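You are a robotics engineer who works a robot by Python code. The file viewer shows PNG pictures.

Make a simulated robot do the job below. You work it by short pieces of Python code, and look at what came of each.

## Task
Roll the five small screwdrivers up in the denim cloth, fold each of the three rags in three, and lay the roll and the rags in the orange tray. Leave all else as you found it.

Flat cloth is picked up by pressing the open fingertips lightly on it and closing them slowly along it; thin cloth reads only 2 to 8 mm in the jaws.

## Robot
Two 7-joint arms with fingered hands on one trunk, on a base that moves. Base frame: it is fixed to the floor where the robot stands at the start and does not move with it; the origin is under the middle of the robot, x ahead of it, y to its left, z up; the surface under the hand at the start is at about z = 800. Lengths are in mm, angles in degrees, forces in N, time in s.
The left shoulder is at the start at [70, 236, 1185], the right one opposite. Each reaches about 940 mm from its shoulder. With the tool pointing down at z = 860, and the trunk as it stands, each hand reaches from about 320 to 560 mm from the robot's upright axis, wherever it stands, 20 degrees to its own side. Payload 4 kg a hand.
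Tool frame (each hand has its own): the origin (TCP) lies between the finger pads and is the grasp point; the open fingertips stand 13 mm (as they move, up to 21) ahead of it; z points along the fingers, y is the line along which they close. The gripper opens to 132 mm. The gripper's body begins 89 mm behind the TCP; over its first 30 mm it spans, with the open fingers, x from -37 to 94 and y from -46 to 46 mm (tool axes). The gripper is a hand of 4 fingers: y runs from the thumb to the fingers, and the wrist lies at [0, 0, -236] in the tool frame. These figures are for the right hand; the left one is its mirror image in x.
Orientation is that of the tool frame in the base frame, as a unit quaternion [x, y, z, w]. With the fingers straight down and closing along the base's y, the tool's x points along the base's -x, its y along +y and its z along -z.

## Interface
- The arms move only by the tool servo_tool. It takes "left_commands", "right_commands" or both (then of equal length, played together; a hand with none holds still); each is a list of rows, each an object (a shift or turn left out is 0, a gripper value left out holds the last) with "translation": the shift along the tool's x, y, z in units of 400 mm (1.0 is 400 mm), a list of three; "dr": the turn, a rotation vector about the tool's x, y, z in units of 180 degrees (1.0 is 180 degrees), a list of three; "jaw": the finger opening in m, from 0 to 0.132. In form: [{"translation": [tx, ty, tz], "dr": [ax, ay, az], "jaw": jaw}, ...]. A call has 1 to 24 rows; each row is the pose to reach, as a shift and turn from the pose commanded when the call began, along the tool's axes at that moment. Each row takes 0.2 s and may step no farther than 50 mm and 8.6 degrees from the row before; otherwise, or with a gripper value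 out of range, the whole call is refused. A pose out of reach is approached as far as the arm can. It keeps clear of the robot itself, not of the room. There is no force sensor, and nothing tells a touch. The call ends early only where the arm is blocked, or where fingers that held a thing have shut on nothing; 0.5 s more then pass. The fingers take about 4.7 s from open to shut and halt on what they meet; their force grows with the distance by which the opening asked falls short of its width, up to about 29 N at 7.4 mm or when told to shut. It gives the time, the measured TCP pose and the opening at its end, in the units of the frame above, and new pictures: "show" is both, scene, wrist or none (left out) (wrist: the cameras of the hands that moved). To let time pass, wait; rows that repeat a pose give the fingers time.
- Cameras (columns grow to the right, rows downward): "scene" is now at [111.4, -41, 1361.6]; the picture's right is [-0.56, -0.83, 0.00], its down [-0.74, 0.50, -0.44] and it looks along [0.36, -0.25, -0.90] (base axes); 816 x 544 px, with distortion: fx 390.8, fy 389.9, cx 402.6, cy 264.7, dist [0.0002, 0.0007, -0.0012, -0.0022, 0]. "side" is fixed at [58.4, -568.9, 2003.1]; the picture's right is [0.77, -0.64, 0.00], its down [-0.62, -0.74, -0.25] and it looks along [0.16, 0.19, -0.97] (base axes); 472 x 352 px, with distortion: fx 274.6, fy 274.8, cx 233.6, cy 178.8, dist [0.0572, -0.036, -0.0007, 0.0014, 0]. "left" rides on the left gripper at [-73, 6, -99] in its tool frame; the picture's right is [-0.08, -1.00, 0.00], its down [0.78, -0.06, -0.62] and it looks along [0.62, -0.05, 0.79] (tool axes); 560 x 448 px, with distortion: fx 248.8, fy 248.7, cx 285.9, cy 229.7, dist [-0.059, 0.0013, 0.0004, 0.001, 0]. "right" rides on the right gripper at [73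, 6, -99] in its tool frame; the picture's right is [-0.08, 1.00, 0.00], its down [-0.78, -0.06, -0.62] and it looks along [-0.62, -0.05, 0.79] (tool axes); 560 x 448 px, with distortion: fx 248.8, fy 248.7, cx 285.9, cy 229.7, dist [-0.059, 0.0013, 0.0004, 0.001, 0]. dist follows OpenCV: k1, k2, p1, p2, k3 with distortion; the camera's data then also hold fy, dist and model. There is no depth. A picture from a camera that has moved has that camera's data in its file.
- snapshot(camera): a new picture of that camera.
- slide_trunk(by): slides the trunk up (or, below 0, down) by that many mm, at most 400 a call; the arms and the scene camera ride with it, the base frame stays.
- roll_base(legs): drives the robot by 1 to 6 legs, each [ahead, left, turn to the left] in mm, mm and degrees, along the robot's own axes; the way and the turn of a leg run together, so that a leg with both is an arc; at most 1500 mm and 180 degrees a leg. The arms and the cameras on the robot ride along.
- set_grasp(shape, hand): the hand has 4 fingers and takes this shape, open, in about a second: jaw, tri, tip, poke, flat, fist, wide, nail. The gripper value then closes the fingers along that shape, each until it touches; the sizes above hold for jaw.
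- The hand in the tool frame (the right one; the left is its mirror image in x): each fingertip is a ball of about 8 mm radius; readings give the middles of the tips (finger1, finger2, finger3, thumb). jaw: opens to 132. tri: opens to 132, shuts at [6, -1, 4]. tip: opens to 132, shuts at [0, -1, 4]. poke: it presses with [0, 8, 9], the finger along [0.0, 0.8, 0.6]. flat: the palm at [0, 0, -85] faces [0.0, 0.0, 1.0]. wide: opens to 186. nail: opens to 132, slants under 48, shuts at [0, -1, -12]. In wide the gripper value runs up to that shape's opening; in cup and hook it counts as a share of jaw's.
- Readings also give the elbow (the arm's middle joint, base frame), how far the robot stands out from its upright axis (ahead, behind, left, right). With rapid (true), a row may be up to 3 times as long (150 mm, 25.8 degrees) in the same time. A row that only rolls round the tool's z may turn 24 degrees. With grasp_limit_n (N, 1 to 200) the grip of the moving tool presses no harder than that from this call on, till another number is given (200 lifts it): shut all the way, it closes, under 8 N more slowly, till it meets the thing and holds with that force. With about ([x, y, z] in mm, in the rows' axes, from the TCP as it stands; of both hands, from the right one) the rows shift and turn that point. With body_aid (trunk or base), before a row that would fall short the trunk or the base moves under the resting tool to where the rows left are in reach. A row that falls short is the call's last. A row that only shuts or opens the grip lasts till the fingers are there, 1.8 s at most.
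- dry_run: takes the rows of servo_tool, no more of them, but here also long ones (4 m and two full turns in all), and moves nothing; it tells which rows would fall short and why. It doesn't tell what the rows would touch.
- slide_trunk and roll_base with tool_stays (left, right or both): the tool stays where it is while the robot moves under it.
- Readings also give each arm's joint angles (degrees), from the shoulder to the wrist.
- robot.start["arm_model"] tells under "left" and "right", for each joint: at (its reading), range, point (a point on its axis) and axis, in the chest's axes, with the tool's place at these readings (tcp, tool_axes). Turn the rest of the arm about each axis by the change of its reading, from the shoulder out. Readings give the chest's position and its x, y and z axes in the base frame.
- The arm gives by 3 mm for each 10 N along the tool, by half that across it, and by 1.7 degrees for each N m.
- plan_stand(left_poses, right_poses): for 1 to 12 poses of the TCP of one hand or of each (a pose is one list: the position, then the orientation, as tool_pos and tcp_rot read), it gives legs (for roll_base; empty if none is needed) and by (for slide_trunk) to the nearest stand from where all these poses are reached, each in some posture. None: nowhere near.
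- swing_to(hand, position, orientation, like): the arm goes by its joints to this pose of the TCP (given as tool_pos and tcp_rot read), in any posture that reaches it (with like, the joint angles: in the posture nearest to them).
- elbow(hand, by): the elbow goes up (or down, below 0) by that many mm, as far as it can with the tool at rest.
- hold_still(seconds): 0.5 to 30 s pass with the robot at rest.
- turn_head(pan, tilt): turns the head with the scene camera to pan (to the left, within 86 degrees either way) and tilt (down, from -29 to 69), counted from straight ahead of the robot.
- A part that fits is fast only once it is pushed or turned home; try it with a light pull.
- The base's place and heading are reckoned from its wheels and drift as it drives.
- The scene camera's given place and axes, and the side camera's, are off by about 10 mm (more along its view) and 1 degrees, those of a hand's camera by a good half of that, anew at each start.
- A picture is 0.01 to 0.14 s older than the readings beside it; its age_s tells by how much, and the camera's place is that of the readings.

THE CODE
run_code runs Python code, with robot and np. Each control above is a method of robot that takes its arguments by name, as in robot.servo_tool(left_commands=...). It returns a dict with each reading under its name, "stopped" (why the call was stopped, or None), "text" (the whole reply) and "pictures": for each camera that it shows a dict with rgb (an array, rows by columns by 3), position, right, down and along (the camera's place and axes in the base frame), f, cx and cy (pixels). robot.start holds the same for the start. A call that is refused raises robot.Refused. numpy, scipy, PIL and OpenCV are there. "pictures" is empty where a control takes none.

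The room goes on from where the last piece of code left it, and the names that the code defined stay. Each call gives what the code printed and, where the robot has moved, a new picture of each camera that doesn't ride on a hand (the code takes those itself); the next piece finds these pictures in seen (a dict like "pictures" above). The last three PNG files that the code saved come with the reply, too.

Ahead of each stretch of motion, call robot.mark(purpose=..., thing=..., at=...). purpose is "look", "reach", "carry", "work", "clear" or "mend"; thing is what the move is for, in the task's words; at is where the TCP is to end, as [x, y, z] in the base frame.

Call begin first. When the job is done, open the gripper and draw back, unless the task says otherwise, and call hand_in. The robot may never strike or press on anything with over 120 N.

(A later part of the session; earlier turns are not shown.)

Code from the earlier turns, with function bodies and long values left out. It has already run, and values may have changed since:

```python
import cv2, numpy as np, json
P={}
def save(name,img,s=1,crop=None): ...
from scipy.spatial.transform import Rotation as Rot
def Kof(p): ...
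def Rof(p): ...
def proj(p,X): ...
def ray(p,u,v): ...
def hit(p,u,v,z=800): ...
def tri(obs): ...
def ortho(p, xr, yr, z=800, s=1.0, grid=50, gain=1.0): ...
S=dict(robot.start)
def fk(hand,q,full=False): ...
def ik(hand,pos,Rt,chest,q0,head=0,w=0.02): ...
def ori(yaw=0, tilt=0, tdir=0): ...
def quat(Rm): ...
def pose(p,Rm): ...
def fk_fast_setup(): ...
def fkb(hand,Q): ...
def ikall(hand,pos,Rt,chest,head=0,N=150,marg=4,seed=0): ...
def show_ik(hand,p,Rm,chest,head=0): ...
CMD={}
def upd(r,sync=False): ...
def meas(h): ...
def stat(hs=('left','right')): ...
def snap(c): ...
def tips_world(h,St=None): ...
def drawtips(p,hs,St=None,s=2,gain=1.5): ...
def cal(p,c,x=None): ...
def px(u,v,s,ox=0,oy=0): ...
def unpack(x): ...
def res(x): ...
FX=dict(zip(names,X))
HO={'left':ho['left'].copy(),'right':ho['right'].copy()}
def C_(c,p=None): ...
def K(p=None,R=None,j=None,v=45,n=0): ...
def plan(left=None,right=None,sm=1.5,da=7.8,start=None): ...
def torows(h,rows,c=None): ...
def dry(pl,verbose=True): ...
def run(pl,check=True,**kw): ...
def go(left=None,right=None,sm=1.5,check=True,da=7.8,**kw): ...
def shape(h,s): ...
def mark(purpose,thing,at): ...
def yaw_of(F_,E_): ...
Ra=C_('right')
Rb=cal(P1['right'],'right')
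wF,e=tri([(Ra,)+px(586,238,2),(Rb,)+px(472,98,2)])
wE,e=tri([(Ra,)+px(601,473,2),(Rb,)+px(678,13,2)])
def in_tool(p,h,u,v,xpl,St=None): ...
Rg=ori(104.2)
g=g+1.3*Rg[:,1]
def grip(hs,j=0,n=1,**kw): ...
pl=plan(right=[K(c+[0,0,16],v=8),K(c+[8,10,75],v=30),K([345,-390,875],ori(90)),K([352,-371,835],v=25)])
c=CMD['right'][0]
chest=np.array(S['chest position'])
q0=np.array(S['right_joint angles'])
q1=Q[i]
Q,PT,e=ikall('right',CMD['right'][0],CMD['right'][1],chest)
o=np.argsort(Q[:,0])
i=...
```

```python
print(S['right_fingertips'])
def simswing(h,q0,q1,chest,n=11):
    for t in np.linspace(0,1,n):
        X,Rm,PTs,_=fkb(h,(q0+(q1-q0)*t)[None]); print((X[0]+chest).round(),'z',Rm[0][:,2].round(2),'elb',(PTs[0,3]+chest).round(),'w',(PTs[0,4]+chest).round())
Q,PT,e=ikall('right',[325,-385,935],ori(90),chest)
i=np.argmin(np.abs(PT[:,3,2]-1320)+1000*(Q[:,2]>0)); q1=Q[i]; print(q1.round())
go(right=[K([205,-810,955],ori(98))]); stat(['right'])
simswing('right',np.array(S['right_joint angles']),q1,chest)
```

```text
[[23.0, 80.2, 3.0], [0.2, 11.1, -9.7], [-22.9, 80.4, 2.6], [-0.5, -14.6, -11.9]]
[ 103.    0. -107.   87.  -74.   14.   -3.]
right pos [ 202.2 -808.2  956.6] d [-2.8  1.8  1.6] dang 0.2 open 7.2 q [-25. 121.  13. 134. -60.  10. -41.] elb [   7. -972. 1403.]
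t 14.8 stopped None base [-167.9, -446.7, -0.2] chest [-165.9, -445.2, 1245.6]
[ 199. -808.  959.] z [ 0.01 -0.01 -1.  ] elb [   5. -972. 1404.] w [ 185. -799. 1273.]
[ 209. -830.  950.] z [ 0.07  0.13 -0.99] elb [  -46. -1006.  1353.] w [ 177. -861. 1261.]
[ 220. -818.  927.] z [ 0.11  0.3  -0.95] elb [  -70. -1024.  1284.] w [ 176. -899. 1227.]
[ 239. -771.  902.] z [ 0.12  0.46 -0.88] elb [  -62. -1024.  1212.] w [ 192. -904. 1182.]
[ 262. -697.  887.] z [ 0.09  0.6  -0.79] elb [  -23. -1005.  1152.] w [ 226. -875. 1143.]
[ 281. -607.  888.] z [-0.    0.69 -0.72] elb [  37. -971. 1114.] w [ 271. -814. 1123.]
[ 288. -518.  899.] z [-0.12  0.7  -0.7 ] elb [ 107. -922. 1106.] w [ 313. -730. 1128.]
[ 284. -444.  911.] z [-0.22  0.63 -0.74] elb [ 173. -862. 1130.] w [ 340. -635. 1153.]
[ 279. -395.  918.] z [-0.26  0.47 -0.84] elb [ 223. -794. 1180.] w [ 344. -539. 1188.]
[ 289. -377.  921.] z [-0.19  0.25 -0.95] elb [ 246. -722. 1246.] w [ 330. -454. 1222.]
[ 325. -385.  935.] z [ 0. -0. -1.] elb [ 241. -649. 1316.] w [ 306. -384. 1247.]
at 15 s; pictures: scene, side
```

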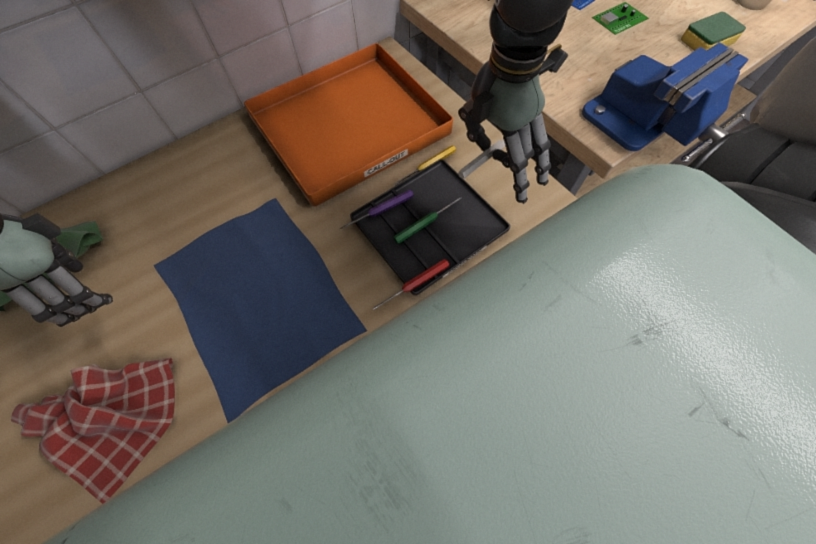

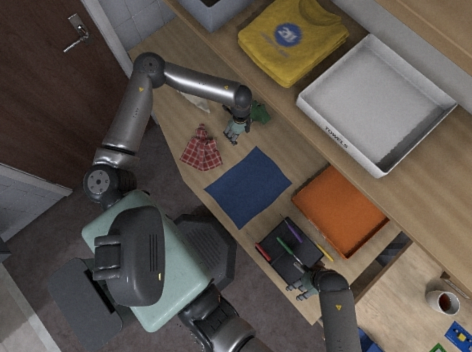

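```python
mark('carry','white screwdriver',[325,-385,935])
r=robot.swing_to(hand='right',position=[325,-385,935],orientation=quat(ori(90)),like=[float(v) for v in q1]); upd(r)
CMD['right']=(np.array([325,-385,935.]),ori(90)); stat(); print(S['right_fingertips'])
snap('right'); snap('left'); save('a.png',P['right']['rgb'],2); save('b.png',P['left']['rgb'],2)
```

```text
Traceback (most recent call last):
  File "code16", line 3, in <module>
    r=robot.swing_to(hand='right',position=[325,-385,935],orientation=quat(ori(90)),like=[float(v) for v in q1]); upd(r)
Refused: it found no way there; nothing moved
at 15 s; pictures: scene, side
```

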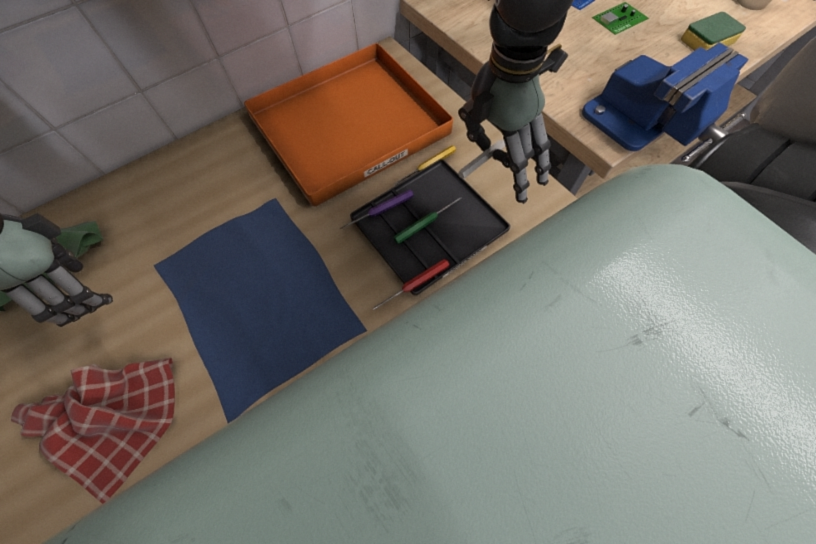

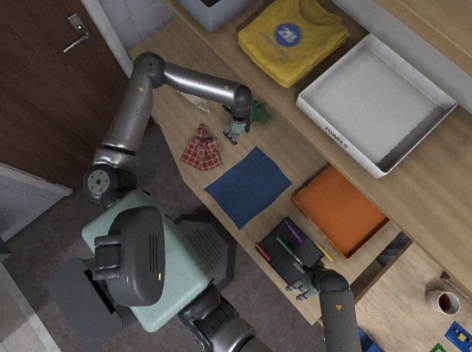

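```python
q0=np.array(S['right_joint angles'])
def swinginfo(h,tgt,Rt,elbz=1320):
    Q,PT,e=ikall(h,tgt,Rt,chest)
    i=np.argmin(np.abs(PT[:,3,2]-elbz)+1000*(Q[:,2]>0)); q1=Q[i]
    X,Rm,PTs,_=fkb(h,q0+(q1-q0)*np.linspace(0,1,21)[:,None]); X=X+chest
    low=min((X+Rm@np.array(v))[:,2].min() for v in([23,80,11],[-23,80,11],[90,0,-10],[-65,0,-10],[94,6,-85]))
    print(tgt,q1.round(),'elb',PT[i,3].round(),'min z %.0f'%X[:,2].min(),'lowest part %.0f'%low)
    return q1
for tgt in ([330,-450,900],[335,-430,890],[335,-420,905],[330,-470,915]):
    q1=swinginfo('right',tgt,ori(90,-8))
```

```text
[330, -450, 900] [ 105.    5. -119.   87.  -64.   24.   -9.] elb [ 240. -683. 1323.] min z 878 lowest part 829
[335, -430, 890] [ 106.    1. -123.   84.  -60.   27.   -7.] elb [ 239. -656. 1324.] min z 874 lowest part 823
[335, -420, 905] [ 103.    1. -116.   81.  -68.   25.  -10.] elb [ 242. -658. 1312.] min z 872 lowest part 823
[330, -470, 915] [ 104.   10. -115.   89.  -69.   22.  -11.] elb [ 240. -708. 1320.] min z 881 lowest part 834
at 15 s; pictures: none, as the robot has not moved
```

```python
resu=[]
for tgt in ([330,-450,910],[330,-500,920],[330,-560,925],[330,-620,930],[340,-700,930]):
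  for tl,td in ((0,0),(15,-90),(25,-90),(15,0)):
    Rt=ori(90,tl,td)
    Q,PT,e=ikall('right',tgt,Rt,chest,N=60)
    for i in range(len(Q)):
        if Q[i,2]>0 or PT[i,3,2]>1345 or Q[i,0]<50: continue
        X,Rm,PTs,_=fkb('right',q0+(Q[i]-q0)*np.linspace(0,1,21)[:,None]); X=X+chest
        low=min((X+Rm@np.array(v))[:,2].min() for v in([23,80,11],[-23,80,11],[90,0,-10],[-65,0,-10],[94,6,-85]))
        resu.append((tuple(tgt),tl,td,round(low),round(X[:,2].min()),Q[i].round(),PT[i,3].round(),PTs[:,4,2].max()+chest[2]))
best={}
for r_ in resu:
    k=r_[:3]
    if k not in best or r_[3]>best[k][3]: best[k]=r_
for v in best.values(): print(v)
```

```text
((330, -450, 910), 0, 0, 837, 882, array([ 103.,    9., -112.,   95.,  -69.,   11.,   -5.]), array([ 241., -705., 1315.]), np.float64(1272.9246972369385))
((330, -450, 910), 15, -90, 819, 862, array([ 106.,   -6., -118.,   83.,  -78.,   18.,   -5.]), array([ 234., -615., 1325.]), np.float64(1272.9246972369385))
((330, -450, 910), 25, -90, 807, 853, array([ 109.,  -19., -129.,   75.,  -77.,   29.,   -5.]), array([ 209., -543., 1334.]), np.float64(1272.9246972369385))
((330, -450, 910), 15, 0, 836, 872, array([  98.,   12., -105.,  106.,  -76.,  -11.,    4.]), array([ 244., -722., 1286.]), np.float64(1272.9246972369385))
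((330, -500, 920), 0, 0, 845, 886, array([ 103.,   18., -110.,  100.,  -72.,   10.,   -8.]), array([ 234., -755., 1314.]), np.float64(1272.9246972369385))
((330, -500, 920), 15, -90, 828, 869, array([ 106.,    3., -116.,   91.,  -79.,   15.,   -6.]), array([ 238., -667., 1331.]), np.float64(1272.9246972369385))
((330, -500, 920), 25, -90, 818, 860, array([ 110.,   -9., -126.,   84.,  -79.,   23.,   -5.]), array([ 225., -596., 1344.]), np.float64(1272.9246972369385))
((330, -500, 920), 15, 0, 848, 883, array([ 100.,   20., -106.,  112.,  -75.,  -11.,    1.]), array([ 232., -770., 1299.]), np.float64(1272.9246972369385))
((330, -560, 925), 0, 0, 850, 888, array([ 103.,   27., -109.,  105.,  -75.,    8.,  -13.]), array([ 217., -811., 1309.]), np.float64(1272.9246972369385))
((330, -560, 925), 15, -90, 835, 873, array([ 107.,   12., -117.,   98.,  -80.,   12.,   -8.]), array([ 234., -724., 1337.]), np.float64(1272.9246972369385))
((330, -560, 925), 15, 0, 856, 889, array([ 103.,   30., -109.,  118.,  -73.,  -11.,   -4.]), array([ 210., -827., 1307.]), np.float64(1272.9246972369385))
((330, -620, 930), 0, 0, 856, 889, array([ 103.,   36., -109.,  107.,  -76.,    7.,  -20.]), array([ 192., -860., 1306.]), np.float64(1272.9709114503694))
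((330, -620, 930), 15, -90, 839, 874, array([ 109.,   21., -119.,  103.,  -80.,   10.,  -12.]), array([ 221., -778., 1341.]), np.float64(1272.9246972369385))
((330, -620, 930), 15, 0, 866, 889, array([ 95.,  42., -99., 120., -80., -14., -12.]), array([ 177., -889., 1269.]), np.float64(1273.0001133747635))
((340, -700, 930), 0, 0, 858, 884, array([ 102.,   47., -108.,  105.,  -79.,    6.,  -32.]), array([ 157., -910., 1293.]), np.float64(1274.3009519074255))
((340, -700, 930), 15, -90, 836, 864, array([ 110.,   32., -122.,  105.,  -80.,    6.,  -22.]), array([ 196., -839., 1339.]), np.float64(1272.9246972369385))
((340, -700, 930), 15, 0, 869, 895, array([ 93.,  55., -96., 119., -79., -14., -27.]), array([ 124., -946., 1255.]), np.float64(1274.5765660939478))
at 15 s; pictures: none, as the robot has not moved
```

```python
tgt=[330,-545,925]
q1=swinginfo('right',tgt,ori(90),1305)
mark('carry','white screwdriver',tgt)
r=robot.swing_to(hand='right',position=tgt,orientation=quat(ori(90)),like=[float(v) for v in q1]); upd(r)
CMD['right']=(np.array(tgt,float),ori(90)); stat(); print(S['right_fingertips'])
snap('right'); snap('left'); save('a.png',P['right']['rgb'],2); save('b.png',P['left']['rgb'],2)
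```

```text
[330, -545, 925] [ 102.   25. -108.  104.  -75.    8.  -12.] elb [ 222. -798. 1308.] min z 887 lowest part 849
Traceback (most recent call last):
  File "code19", line 5, in <module>
    r=robot.swing_to(hand='right',position=tgt,orientation=quat(ori(90)),like=[float(v) for v in q1]); upd(r)
Refused: it found no way there; nothing moved
at 15 s; pictures: scene, side
```

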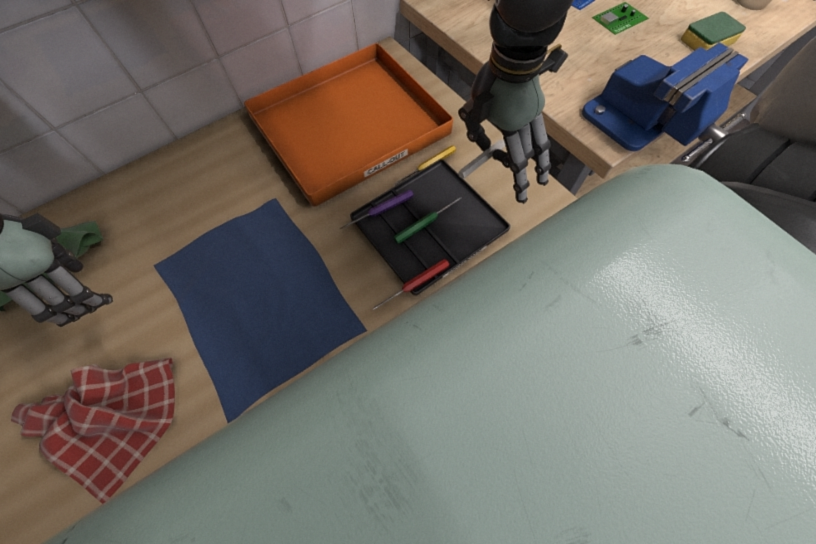

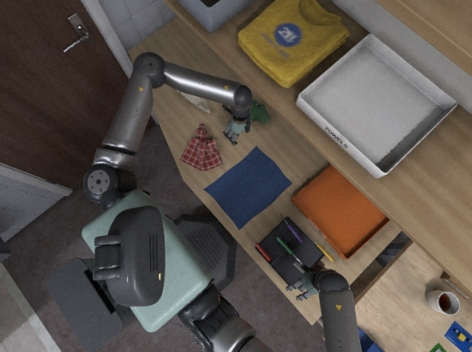

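```python
def tryp(name,keys):
    rows=[(np.array(p,float),Rm,0) for p,Rm in keys]
    r=robot.dry_run(right_commands=torows('right',rows)); print(name,'->',r['text'].split('\n')[0][:230])
    return 'every row' in r['text']
end=[([345,-400,880],ori(90)),([352,-371,835],ori(90))]
X,Rm,PTs,_=fkb('right',q0+(q1-q0)*np.linspace(0,1,11)[1:,None]); X=X+chest
tryp('jointpath',[(x,r_) for x,r_ in zip(X,Rm)]+end)
for tl in (20,35,50):
    for y in (-820,-740,-650):
        tryp('side tilt %d y %d'%(tl,y),[([260,y,920],ori(90,tl,90)),([320,-560,910],ori(90,tl,90))]+end)
for tl in (20,35,50):
    tryp('fwd tilt %d'%tl,[([330,-800,920],ori(90,tl,0)),([350,-560,910],ori(90,tl,0))]+end)
    tryp('diag tilt %d'%tl,[([330,-760,920],ori(90,tl,45)),([350,-560,910],ori(90,tl,45))]+end)
```

```text
jointpath -> every row is in reach
side tilt 20 y -820 -> right hand would fall short: row 3, 4 (row 3: joint 1, 2 at its end (1 is at the shoulder); short by 148.0 mm and 18.0 degrees; another posture of the arm reaches the last pose; with body_aid the robot looks for a place from which
side tilt 20 y -740 -> right hand would fall short: row 3, 4 (row 3: joint 1, 2 at its end (1 is at the shoulder); short by 148.0 mm and 18.0 degrees; another posture of the arm reaches the last pose; with body_aid the robot looks for a place from which
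side tilt 20 y -650 -> right hand would fall short: row 3, 4 (row 3: joint 1, 2 at its end (1 is at the shoulder); short by 148.0 mm and 18.0 degrees; another posture of the arm reaches the last pose; with body_aid the robot looks for a place from which
side tilt 35 y -820 -> right hand would fall short: row 3, 4 (row 3: joint 1, 2 at its end (1 is at the shoulder); short by 122.0 mm and 26.0 degrees; another posture of the arm reaches the last pose; with body_aid the robot looks for a place from which
side tilt 35 y -740 -> right hand would fall short: row 3, 4 (row 3: joint 1, 2 at its end (1 is at the shoulder); short by 122.0 mm and 26.0 degrees; another posture of the arm reaches the last pose; with body_aid the robot looks for a place from which
side tilt 35 y -650 -> right hand would fall short: row 3, 4 (row 3: joint 1, 2 at its end (1 is at the shoulder); short by 122.0 mm and 26.0 degrees; another posture of the arm reaches the last pose; with body_aid the robot looks for a place from which
side tilt 50 y -820 -> right hand would fall short: row 3, 4 (row 3: joint 1, 2 at its end (1 is at the shoulder); short by 108.0 mm and 33.0 degrees; another posture of the arm reaches the last pose; with body_aid the robot looks for a place from which
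side tilt 50 y -740 -> right hand would fall short: row 3, 4 (row 3: joint 1, 2 at its end (1 is at the shoulder); short by 108.0 mm and 33.0 degrees; another posture of the arm reaches the last pose; with body_aid the robot looks for a place from which
side tilt 50 y -650 -> right hand would fall short: row 3, 4 (row 3: joint 1, 2 at its end (1 is at the shoulder); short by 108.0 mm and 33.0 degrees; another posture of the arm reaches the last pose; with body_aid the robot looks for a place from which
fwd tilt 20 -> right hand would fall short: row 2, 3, 4 (row 2: joint 1, 2 at its end (1 is at the shoulder); short by 50.0 mm and 0.0 degrees; another posture of the arm reaches the last pose; with body_aid the robot looks for a place from whic
diag tilt 20 -> right hand would fall short: row 3, 4 (row 3: joint 1, 2 at its end (1 is at the shoulder); short by 154.0 mm and 19.0 degrees; another posture of the arm reaches the last pose; with body_aid the robot looks for a place from which
fwd tilt 35 -> right hand would fall short: row 2, 3, 4 (row 2: joint 1, 2 at its end (1 is at the shoulder); short by 61.0 mm and 0.0 degrees; another posture of the arm reaches the last pose; with body_aid the robot looks for a place from whic
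diag tilt 35 -> right hand would fall short: row 3, 4 (row 3: joint 1, 2 at its end (1 is at the shoulder); short by 128.0 mm and 27.0 degrees; another posture of the arm reaches the last pose; with body_aid the robot looks for a place from which
fwd tilt 50 -> right hand would fall short: row 3, 4 (row 3: joint 6 at its end (1 is at the shoulder); short by 45.0 mm and 14.0 degrees; another posture of the arm reaches the last pose; with body_aid the robot looks for a place from which the
diag tilt 50 -> every row is in reach
at 15 s; pictures: scene, side
```

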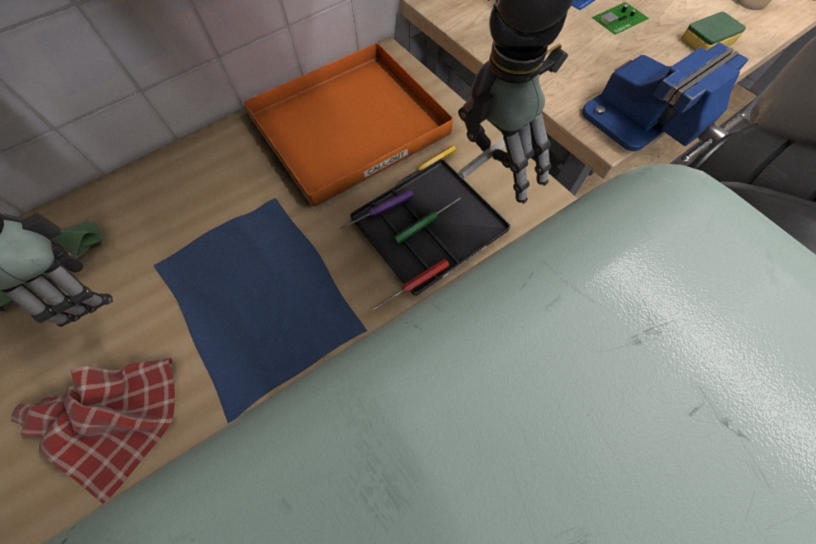

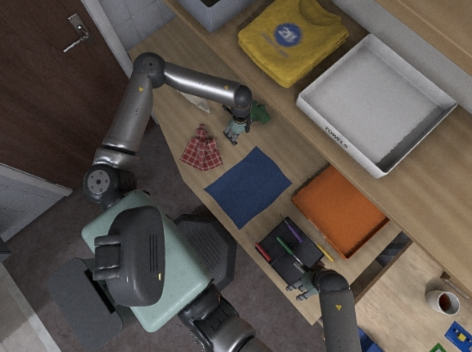

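```python
tt=np.linspace(0,1,11)[1:]
ok=False
for up in (15,8,0):
    keys=[K(x+[0,0,up*np.sin(np.pi*t)],r_) for x,r_,t in zip(X,Rm,tt)]+[K([348,-385,870],ori(90,-8))]
    pl=plan(right=keys,sm=1.0)
    print(up,len(pl['right']))
    if dry(pl): ok=True;break
if ok:
    mark('carry','white screwdriver',[348,-385,870])
    run(pl); stat(); print(S['right_fingertips'])
    snap('right'); snap('left'); save('a.png',P['right']['rgb'],2); save('b.png',P['left']['rgb'],2)
```

```text
15 20
left pos [ 388.6 -211.8  901.4] d [-1.4  3.2  1.4] dang 0.3 open 59.7 q [ 103.   37. -116.   94.  -71.    9.  -34.] elb [ 189.  -22. 1301.]
right pos [ 345.9 -383.4  870.3] d [-2.1  1.6  0.3] dang 0.3 open 7.2 q [  97.   -5. -114.   70.  -71.   22.  -14.] elb [ 243. -619. 1273.]
t 20.1 stopped None base [-167.9, -446.7, -0.2] chest [-164.7, -442.8, 1245.7]
[[23.0, 80.2, 3.0], [0.2, 11.1, -9.7], [-22.9, 80.4, 2.6], [-0.5, -14.6, -11.9]]
at 20 s; pictures: scene, side, a.png, b.png
```

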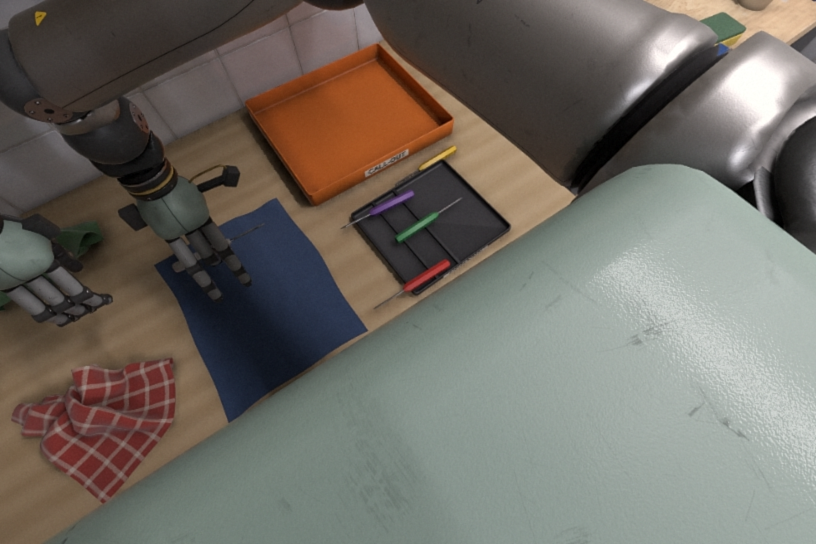

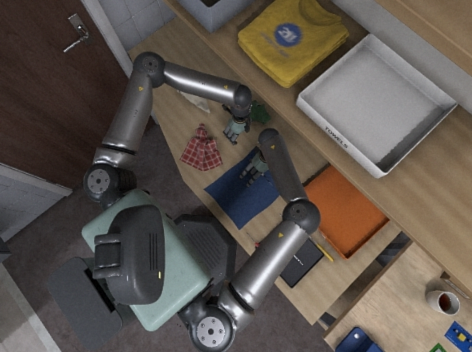

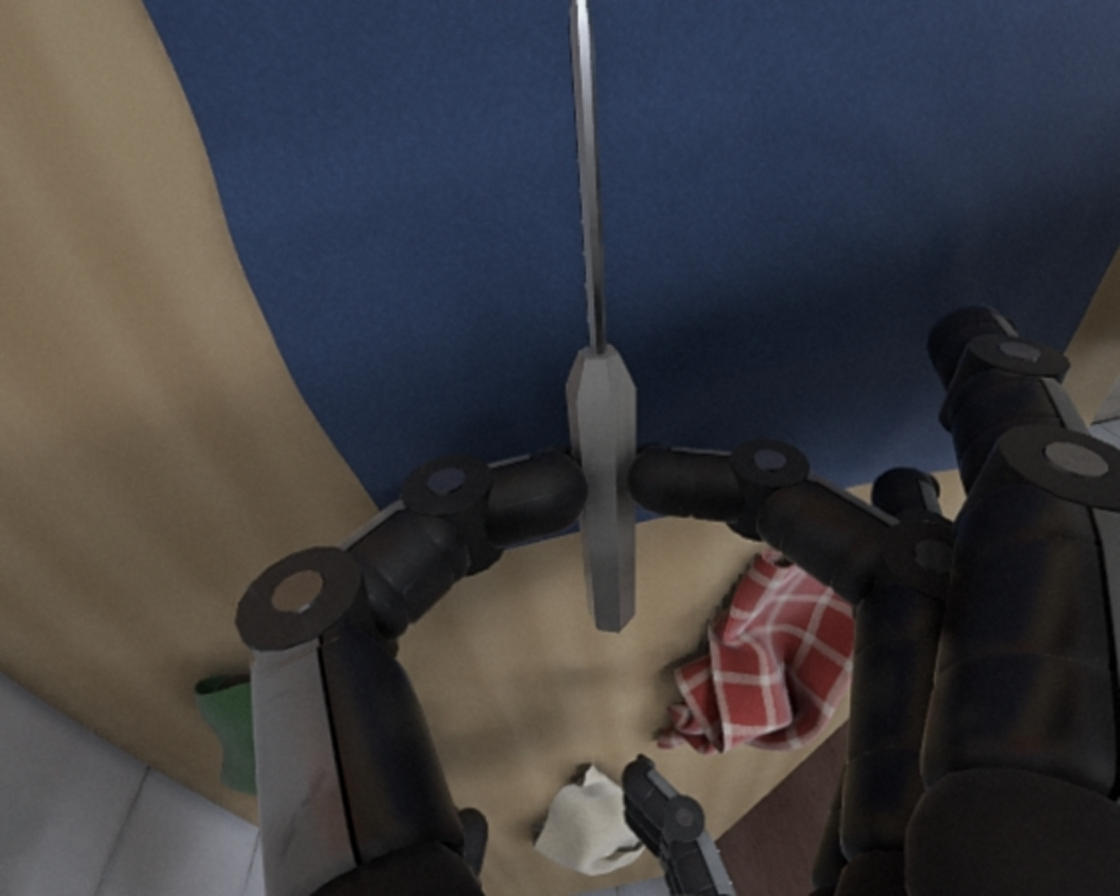

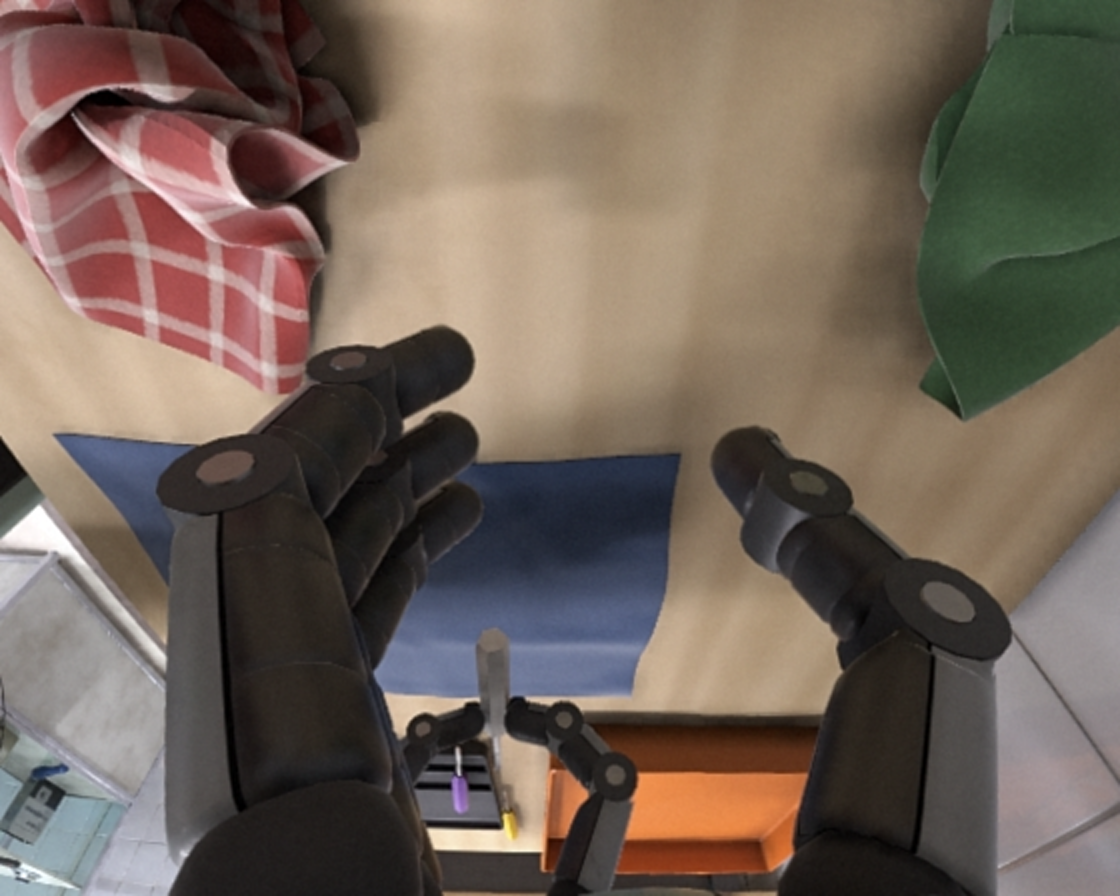

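```python
ERR=np.array([-2,1.4,1.0])
def at_tool(Xw,Rm,off): return np.array(Xw,float)-Rm@np.array(off,float)-ERR
Rp=ori(91.5,-9,1.5)
pw=at_tool([350,-371,814],Rp,[0,-1.7,-8.5]); print(pw)
mark('carry','white screwdriver',pw)
go(right=[K(pw+[0,0,20],Rp,v=30),K(pw,v=12)])
grip('right',22); stat(['right'])
gE=FX['gE']-HO['right']; gF=FX['gF']-HO['right']
gg=gE+(gF-gE)*0.43; print(gg)
Rg=ori(92.7,-9,2.7)
mark('reach','green screwdriver',gg+[0,0,45])
go(right=[K(pw+[0,0,45],v=25,j=26),K([290,-560,885]),K(gg+[0,0,45],Rg,28)]); stat(['right']); print(S['right_fingertips'])
snap('right'); snap('left'); save('a.png',P['right']['rgb'],2); save('b.png',P['left']['rgb'],2)
```

```text
[ 348.9922679  -372.47876024  804.8705877 ]
right pos [ 346.6 -370.2  806.8] d [-2.4  2.3  1.9] dang 0.4 open 26.2 q [  90.  -11. -119.   60.  -68.   22.  -19.] elb [ 236. -586. 1229.]
t 23.0 stopped None base [-167.9, -446.7, -0.2] chest [-165.1, -442.4, 1245.8]
[ 228.82300854 -687.67030658  821.19772111]
right pos [ 226.5 -686.5  867.1] d [-2.3  1.2  0.9] dang 0.4 open 27.7 q [ 104.   47. -121.  121.  -71.    5.  -22.] elb [ 153. -916. 1289.]
t 26.0 stopped None base [-167.9, -446.7, -0.2] chest [-165.1, -444.0, 1245.1]
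[[23.6, 101.2, -10.4], [-0.1, 22.3, -11.2], [-23.1, 101.1, -10.1], [0.0, -22.7, -13.2]]
at 26 s; pictures: scene, side, a.png, b.png
```

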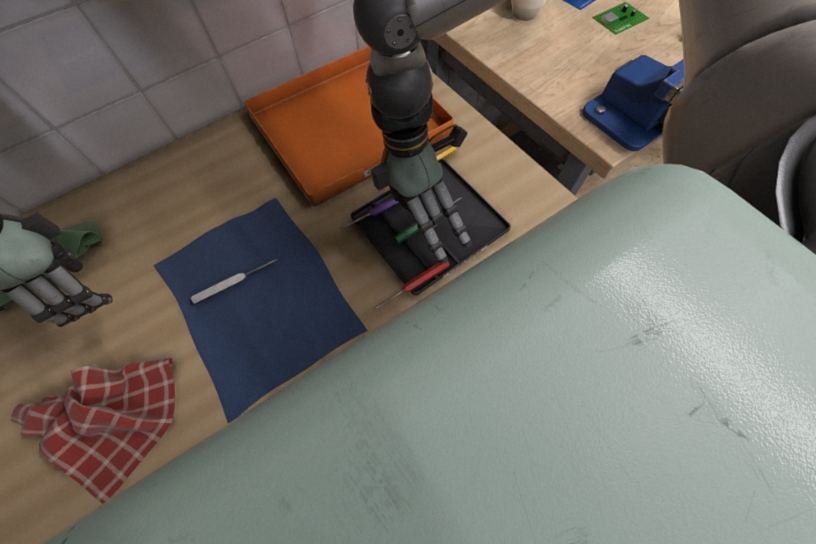

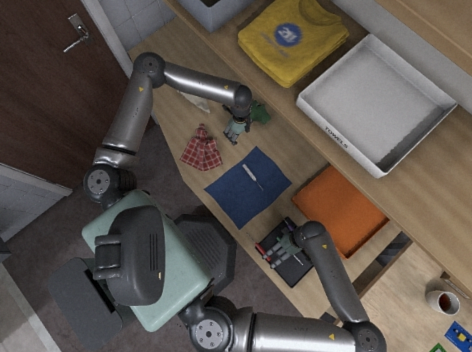

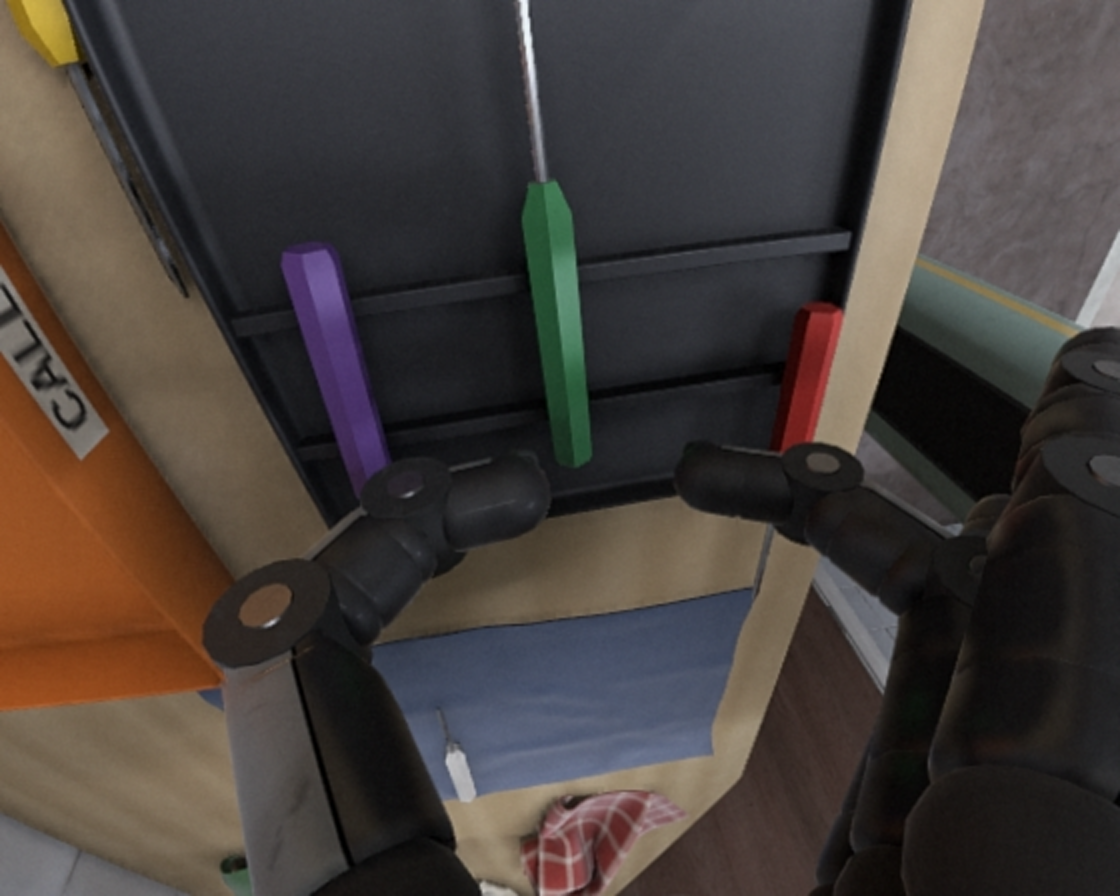

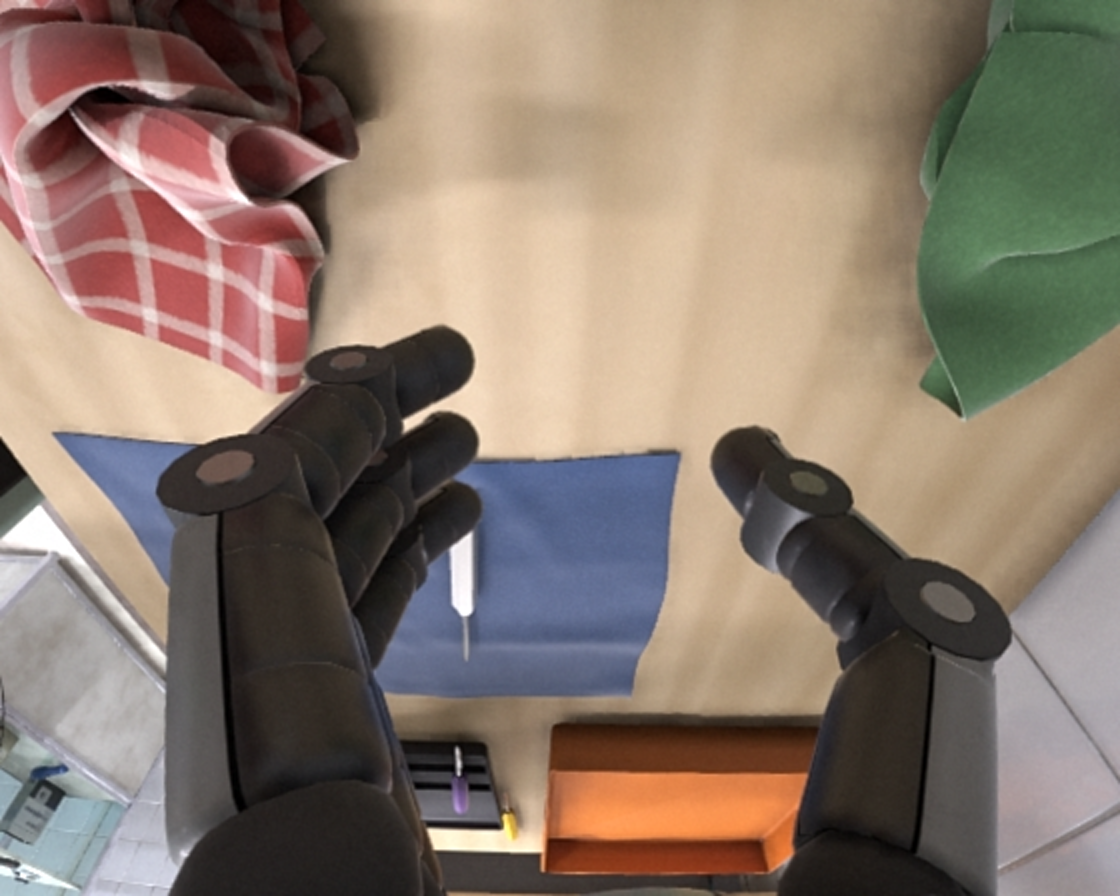

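```python
Ra=C_('right')
gF,e=tri([(Ra,)+px(543,181,2),(Rb,)+px(802,281,2)]); print('gF',gF,e)
gE,e=tri([(Ra,)+px(573,458,2),(Rb,)+px(983,263,2)]); print('gE',gE,e)
pE,e=tri([(Ra,)+px(311,255,2),(Rb,)+px(798,387,2)]); print('pE',pE,e)
rE,e=tri([(Ra,)+px(819,311,2),(Rb,)+px(931,67,2)]); print('rE',rE,e)
yF,e=tri([(Ra,)+px(68,64,2),(Rb,)+px(708,443,2)]); print('yF',yF,e)
print('yT',tri([(Ra,)+px(186,296,2),(Rb,)+px(795,433,2)]))
print('div2',hit(Ra,*px(240,320,2),815).round(1),hit(Ra,*px(845,233,2),815).round(1),'div1',hit(Ra,*px(305,445,2),815).round(1),hit(Ra,*px(778,368,2),815).round(1))
print('div2 tri',tri([(Ra,)+px(848,235,2),(Rb,)+px(886,45,2)]))
print('red shaft',hit(Ra,*px(754,598,2),827).round(1))
sc=C_('scene',seen['scene'])
print('white',hit(sc,192,299,811).round(1),hit(sc,243,276,811).round(1),hit(sc,277,260,811).round(1))
save('a.png',ortho(Ra,(100,400),(-800,-560),z=817,s=4,gain=1.6,grid=20))
```

```text
gF [ 232.6 -740.5  819.1] [1.3 1.3]
gE [ 228.1 -646.9  817.6] [1.6 1.6]
pE [ 298.5 -727.   812.6] [0. 0.]
rE [ 143.1 -698.1  816.9] [0. 0.]
yF [ 342.5 -776.3  806.3] [1.7 1.7]
yT (array([ 345.8, -714.6,  795.8]), array([0.8, 0.8]))
div2 [ 323.3 -711.8  815. ] [ 139.6 -722.6  815. ] div1 [ 320.2 -666.4  815. ] [ 152.2 -676.7  815. ]
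div2 tri (array([ 135.3, -719.3,  812.4]), array([1.9, 1.9]))
red shaft [ 142.3 -555.7  827. ]
white [ 331.1 -314.9  811. ] [ 322.2 -401.9  811. ] [ 317.2 -463.2  811. ]
at 26 s; pictures: a.png
```

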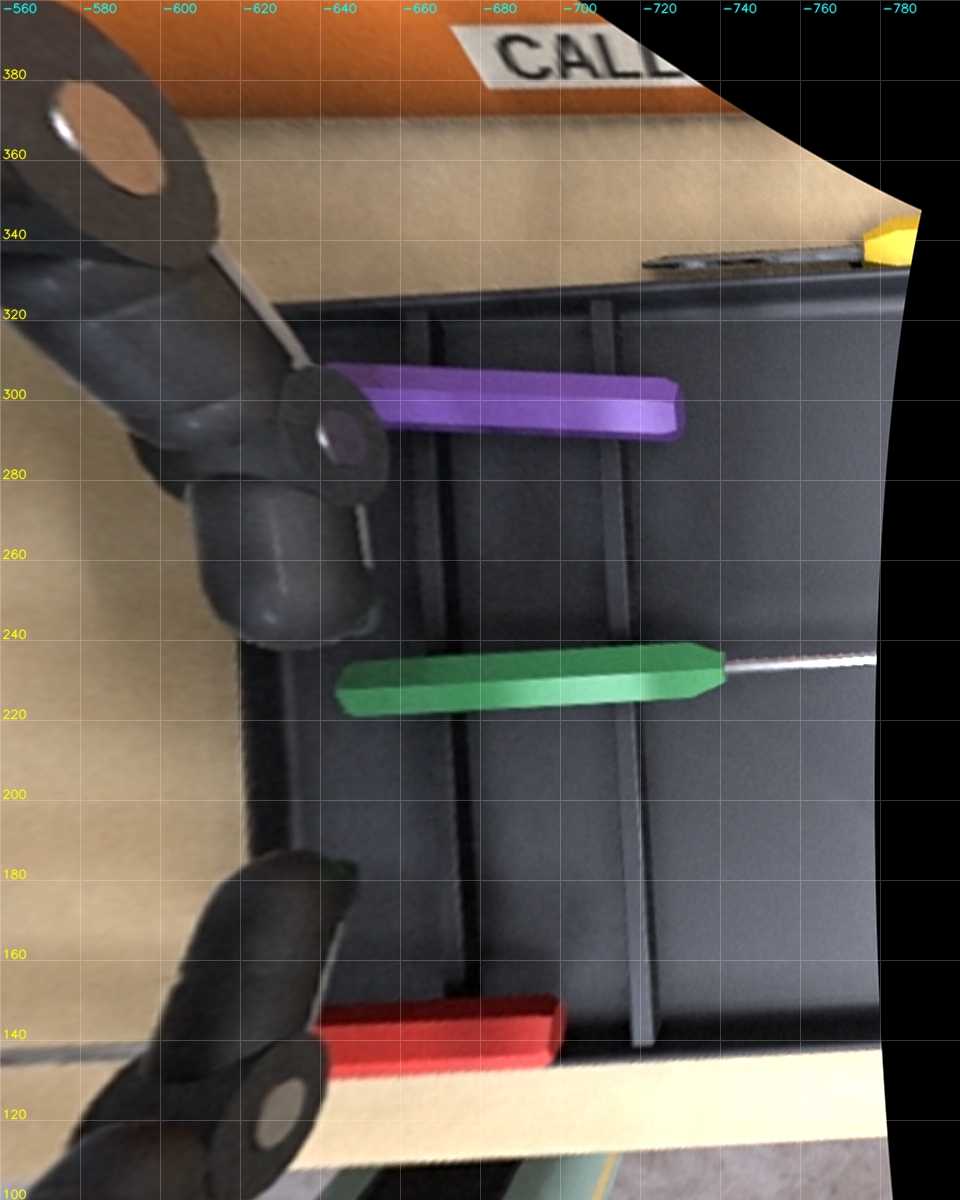

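```python
La=C_('left')
print('L',hit(La,*px(463,614,2),811).round(1),hit(La,*px(466,660,2),811).round(1))
print('R',hit(Ra,*px(440,708,2),811).round(1),hit(Ra,*px(452,746,2),811).round(1),hit(Ra,*px(467,798,2),811).round(1))
print(tri([(La,)+px(466,660,2),(Ra,)+px(440,708,2),(sc,277,260)]))
print('denim FL',hit(La,*px(679,452,2),804).round(1),hit(sc,153.5,266,804).round(1),'FR',hit(La,*px(632,695,2),804).round(1),hit(sc,275,199,804).round(1))
save('a.png',ortho(sc,(100,480),(-600,-220),z=808,s=2.5,gain=1.8))
save('b.png',ortho(La,(100,480),(-600,-220),z=808,s=2.5,gain=1.2))
```

```text
L [ 325.2 -414.5  811. ] [ 322.7 -471.4  811. ]
R [ 314.5 -466.6  811. ] [ 317.7 -412.4  811. ] [ 324.9 -313.4  811. ]
(array([ 318.6, -465. ,  811.4]), array([5.7, 3.9, 2.3]))
denim FL [ 440.3 -280.9  804. ] [ 432.7 -279.6  804. ] FR [ 451.4 -528.8  804. ] [ 441.  -517.1  804. ]
at 26 s; pictures: a.png, b.png
```

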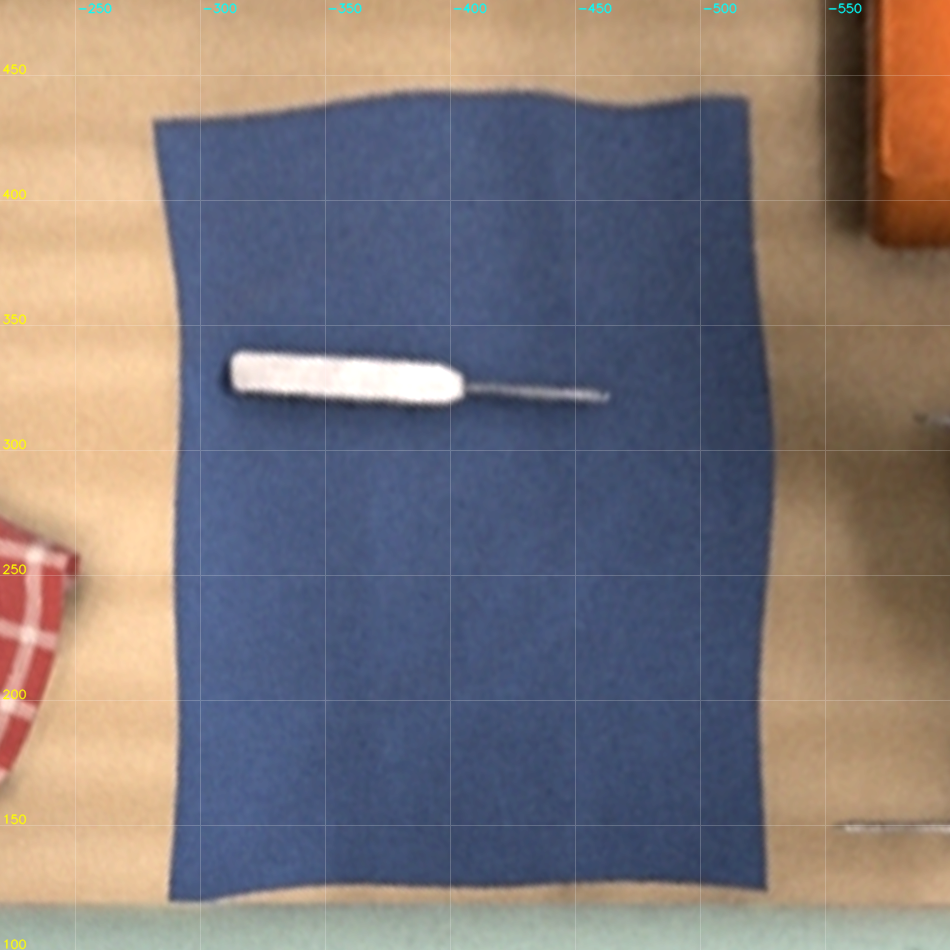

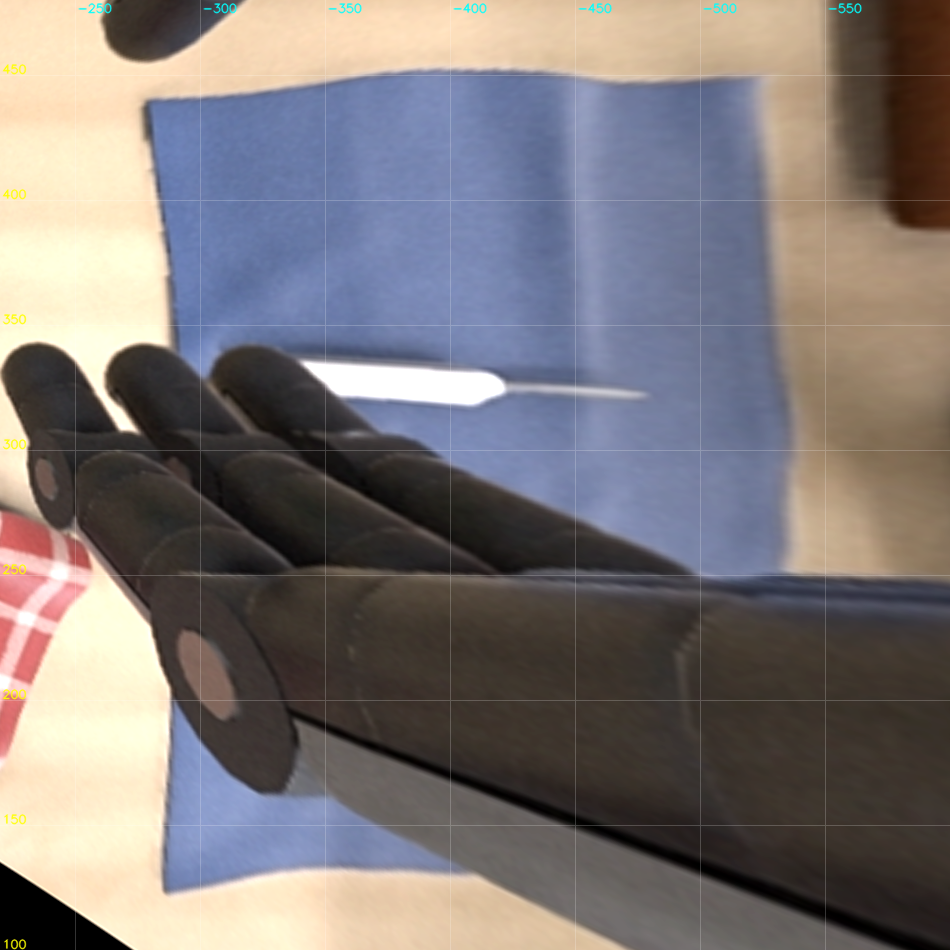

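```python
Rg=ori(90.6,-9,0.6)
pr=at_tool([143,-645,823.8],Rg,[0,-0.3,-11.8]); print(pr)
mark('reach','red screwdriver',pr)
go(right=[K(pr+[8,-4,38],Rg,27,v=35),K(pr+[0,0,18],v=20),K(pr,v=12)]); stat(['right'])
snap('right'); save('a.png',P['right']['rgb'],2)
```

```text
[ 142.85788427 -646.422433    811.19220792]
right pos [ 139.8 -645.8  811.9] d [-3.1  0.6  0.7] dang 0.3 open 27.4 q [  94.   43. -123.  131.  -66.   -8.   -7.] elb [ 173. -898. 1246.]
t 27.6 stopped None base [-167.9, -446.7, -0.2] chest [-165.4, -444.3, 1244.8]
at 28 s; pictures: scene, side, a.png
```

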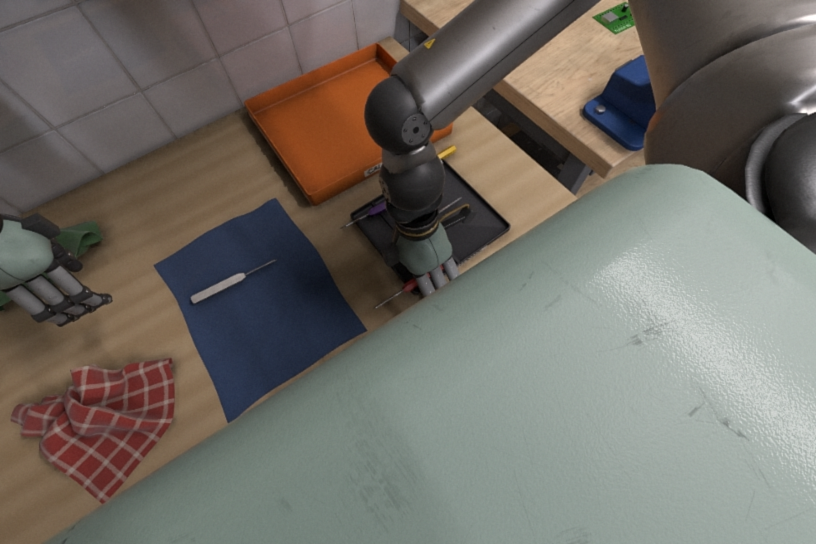

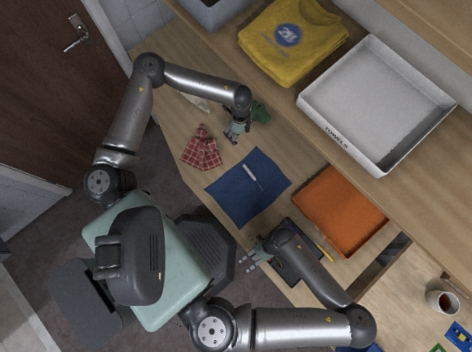

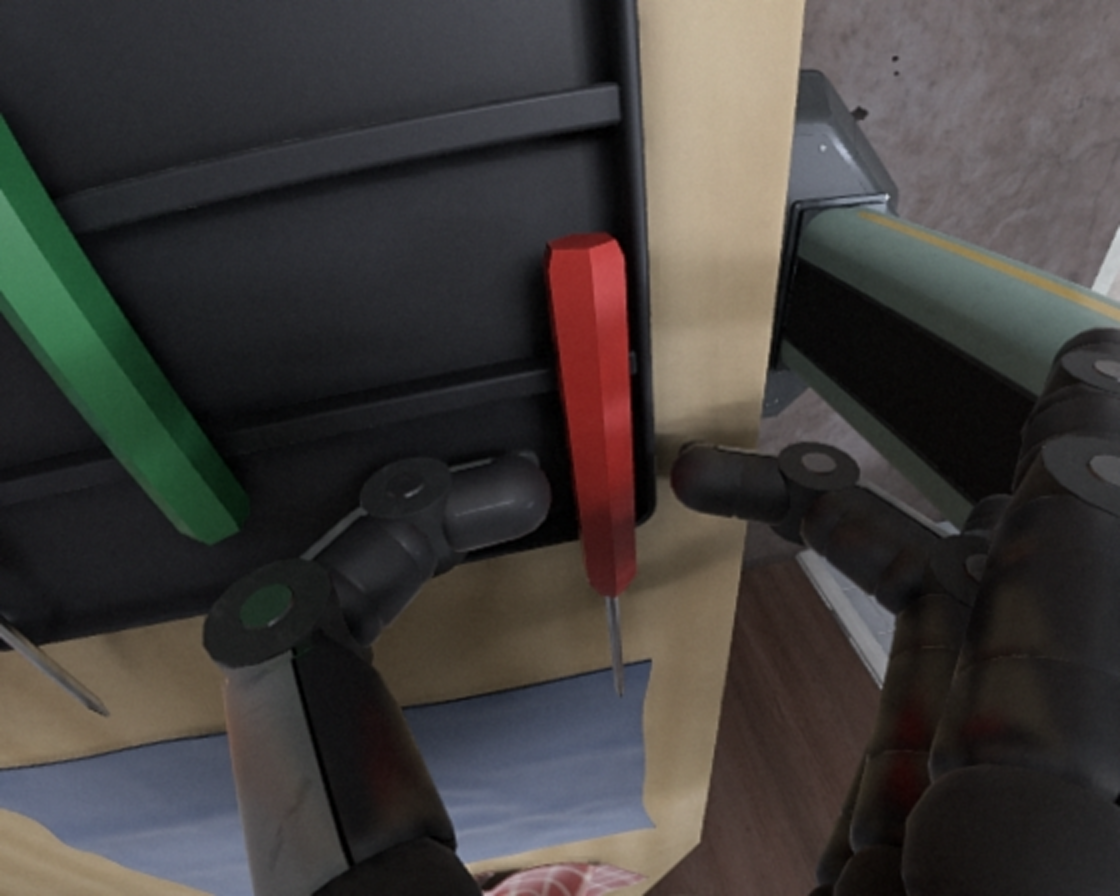

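```python
grip('right',0,grasp_limit_n=8); stat(['right'])
c=CMD['right'][0]
Rp=ori(88.5,-9,-1.5)
pp=at_tool([335,-447,819.5],Rp,[0,-1.7,-11.0]); print(pp)
if 3<S['right_opening']<16:
    mark('carry','red screwdriver',pp)
    go(right=[K(c+[0,0,16],v=9),K(c+[10,12,55],v=30),K(pp+[-15,-15,55],Rp),K(pp+[0,0,15],v=25),K(pp,v=12)]); stat(['right'])
snap('right'); snap('left'); save('a.png',P['right']['rgb'],2); save('b.png',P['left']['rgb'],3,(150,200,400,400))
```

```text
right pos [ 140.  -645.9  812.1] d [-2.9  0.5  0.9] dang 0.3 open 9.5 q [  94.   43. -123.  131.  -66.   -8.   -7.] elb [ 173. -898. 1246.]
t 29.3 stopped None base [-167.9, -446.7, -0.2] chest [-165.4, -444.2, 1244.8]
[ 333.60131575 -448.31100232  807.90136684]
right pos [ 331.1 -446.7  807.9] d [-2.5  1.6 -0. ] dang 0.3 open 8.7 q [  91.    4. -117.   78.  -66.   15.  -14.] elb [ 249. -674. 1241.]
t 32.4 stopped None base [-167.9, -446.7, -0.2] chest [-164.7, -443.1, 1246.6]
at 32 s; pictures: scene, side, a.png, b.png
```

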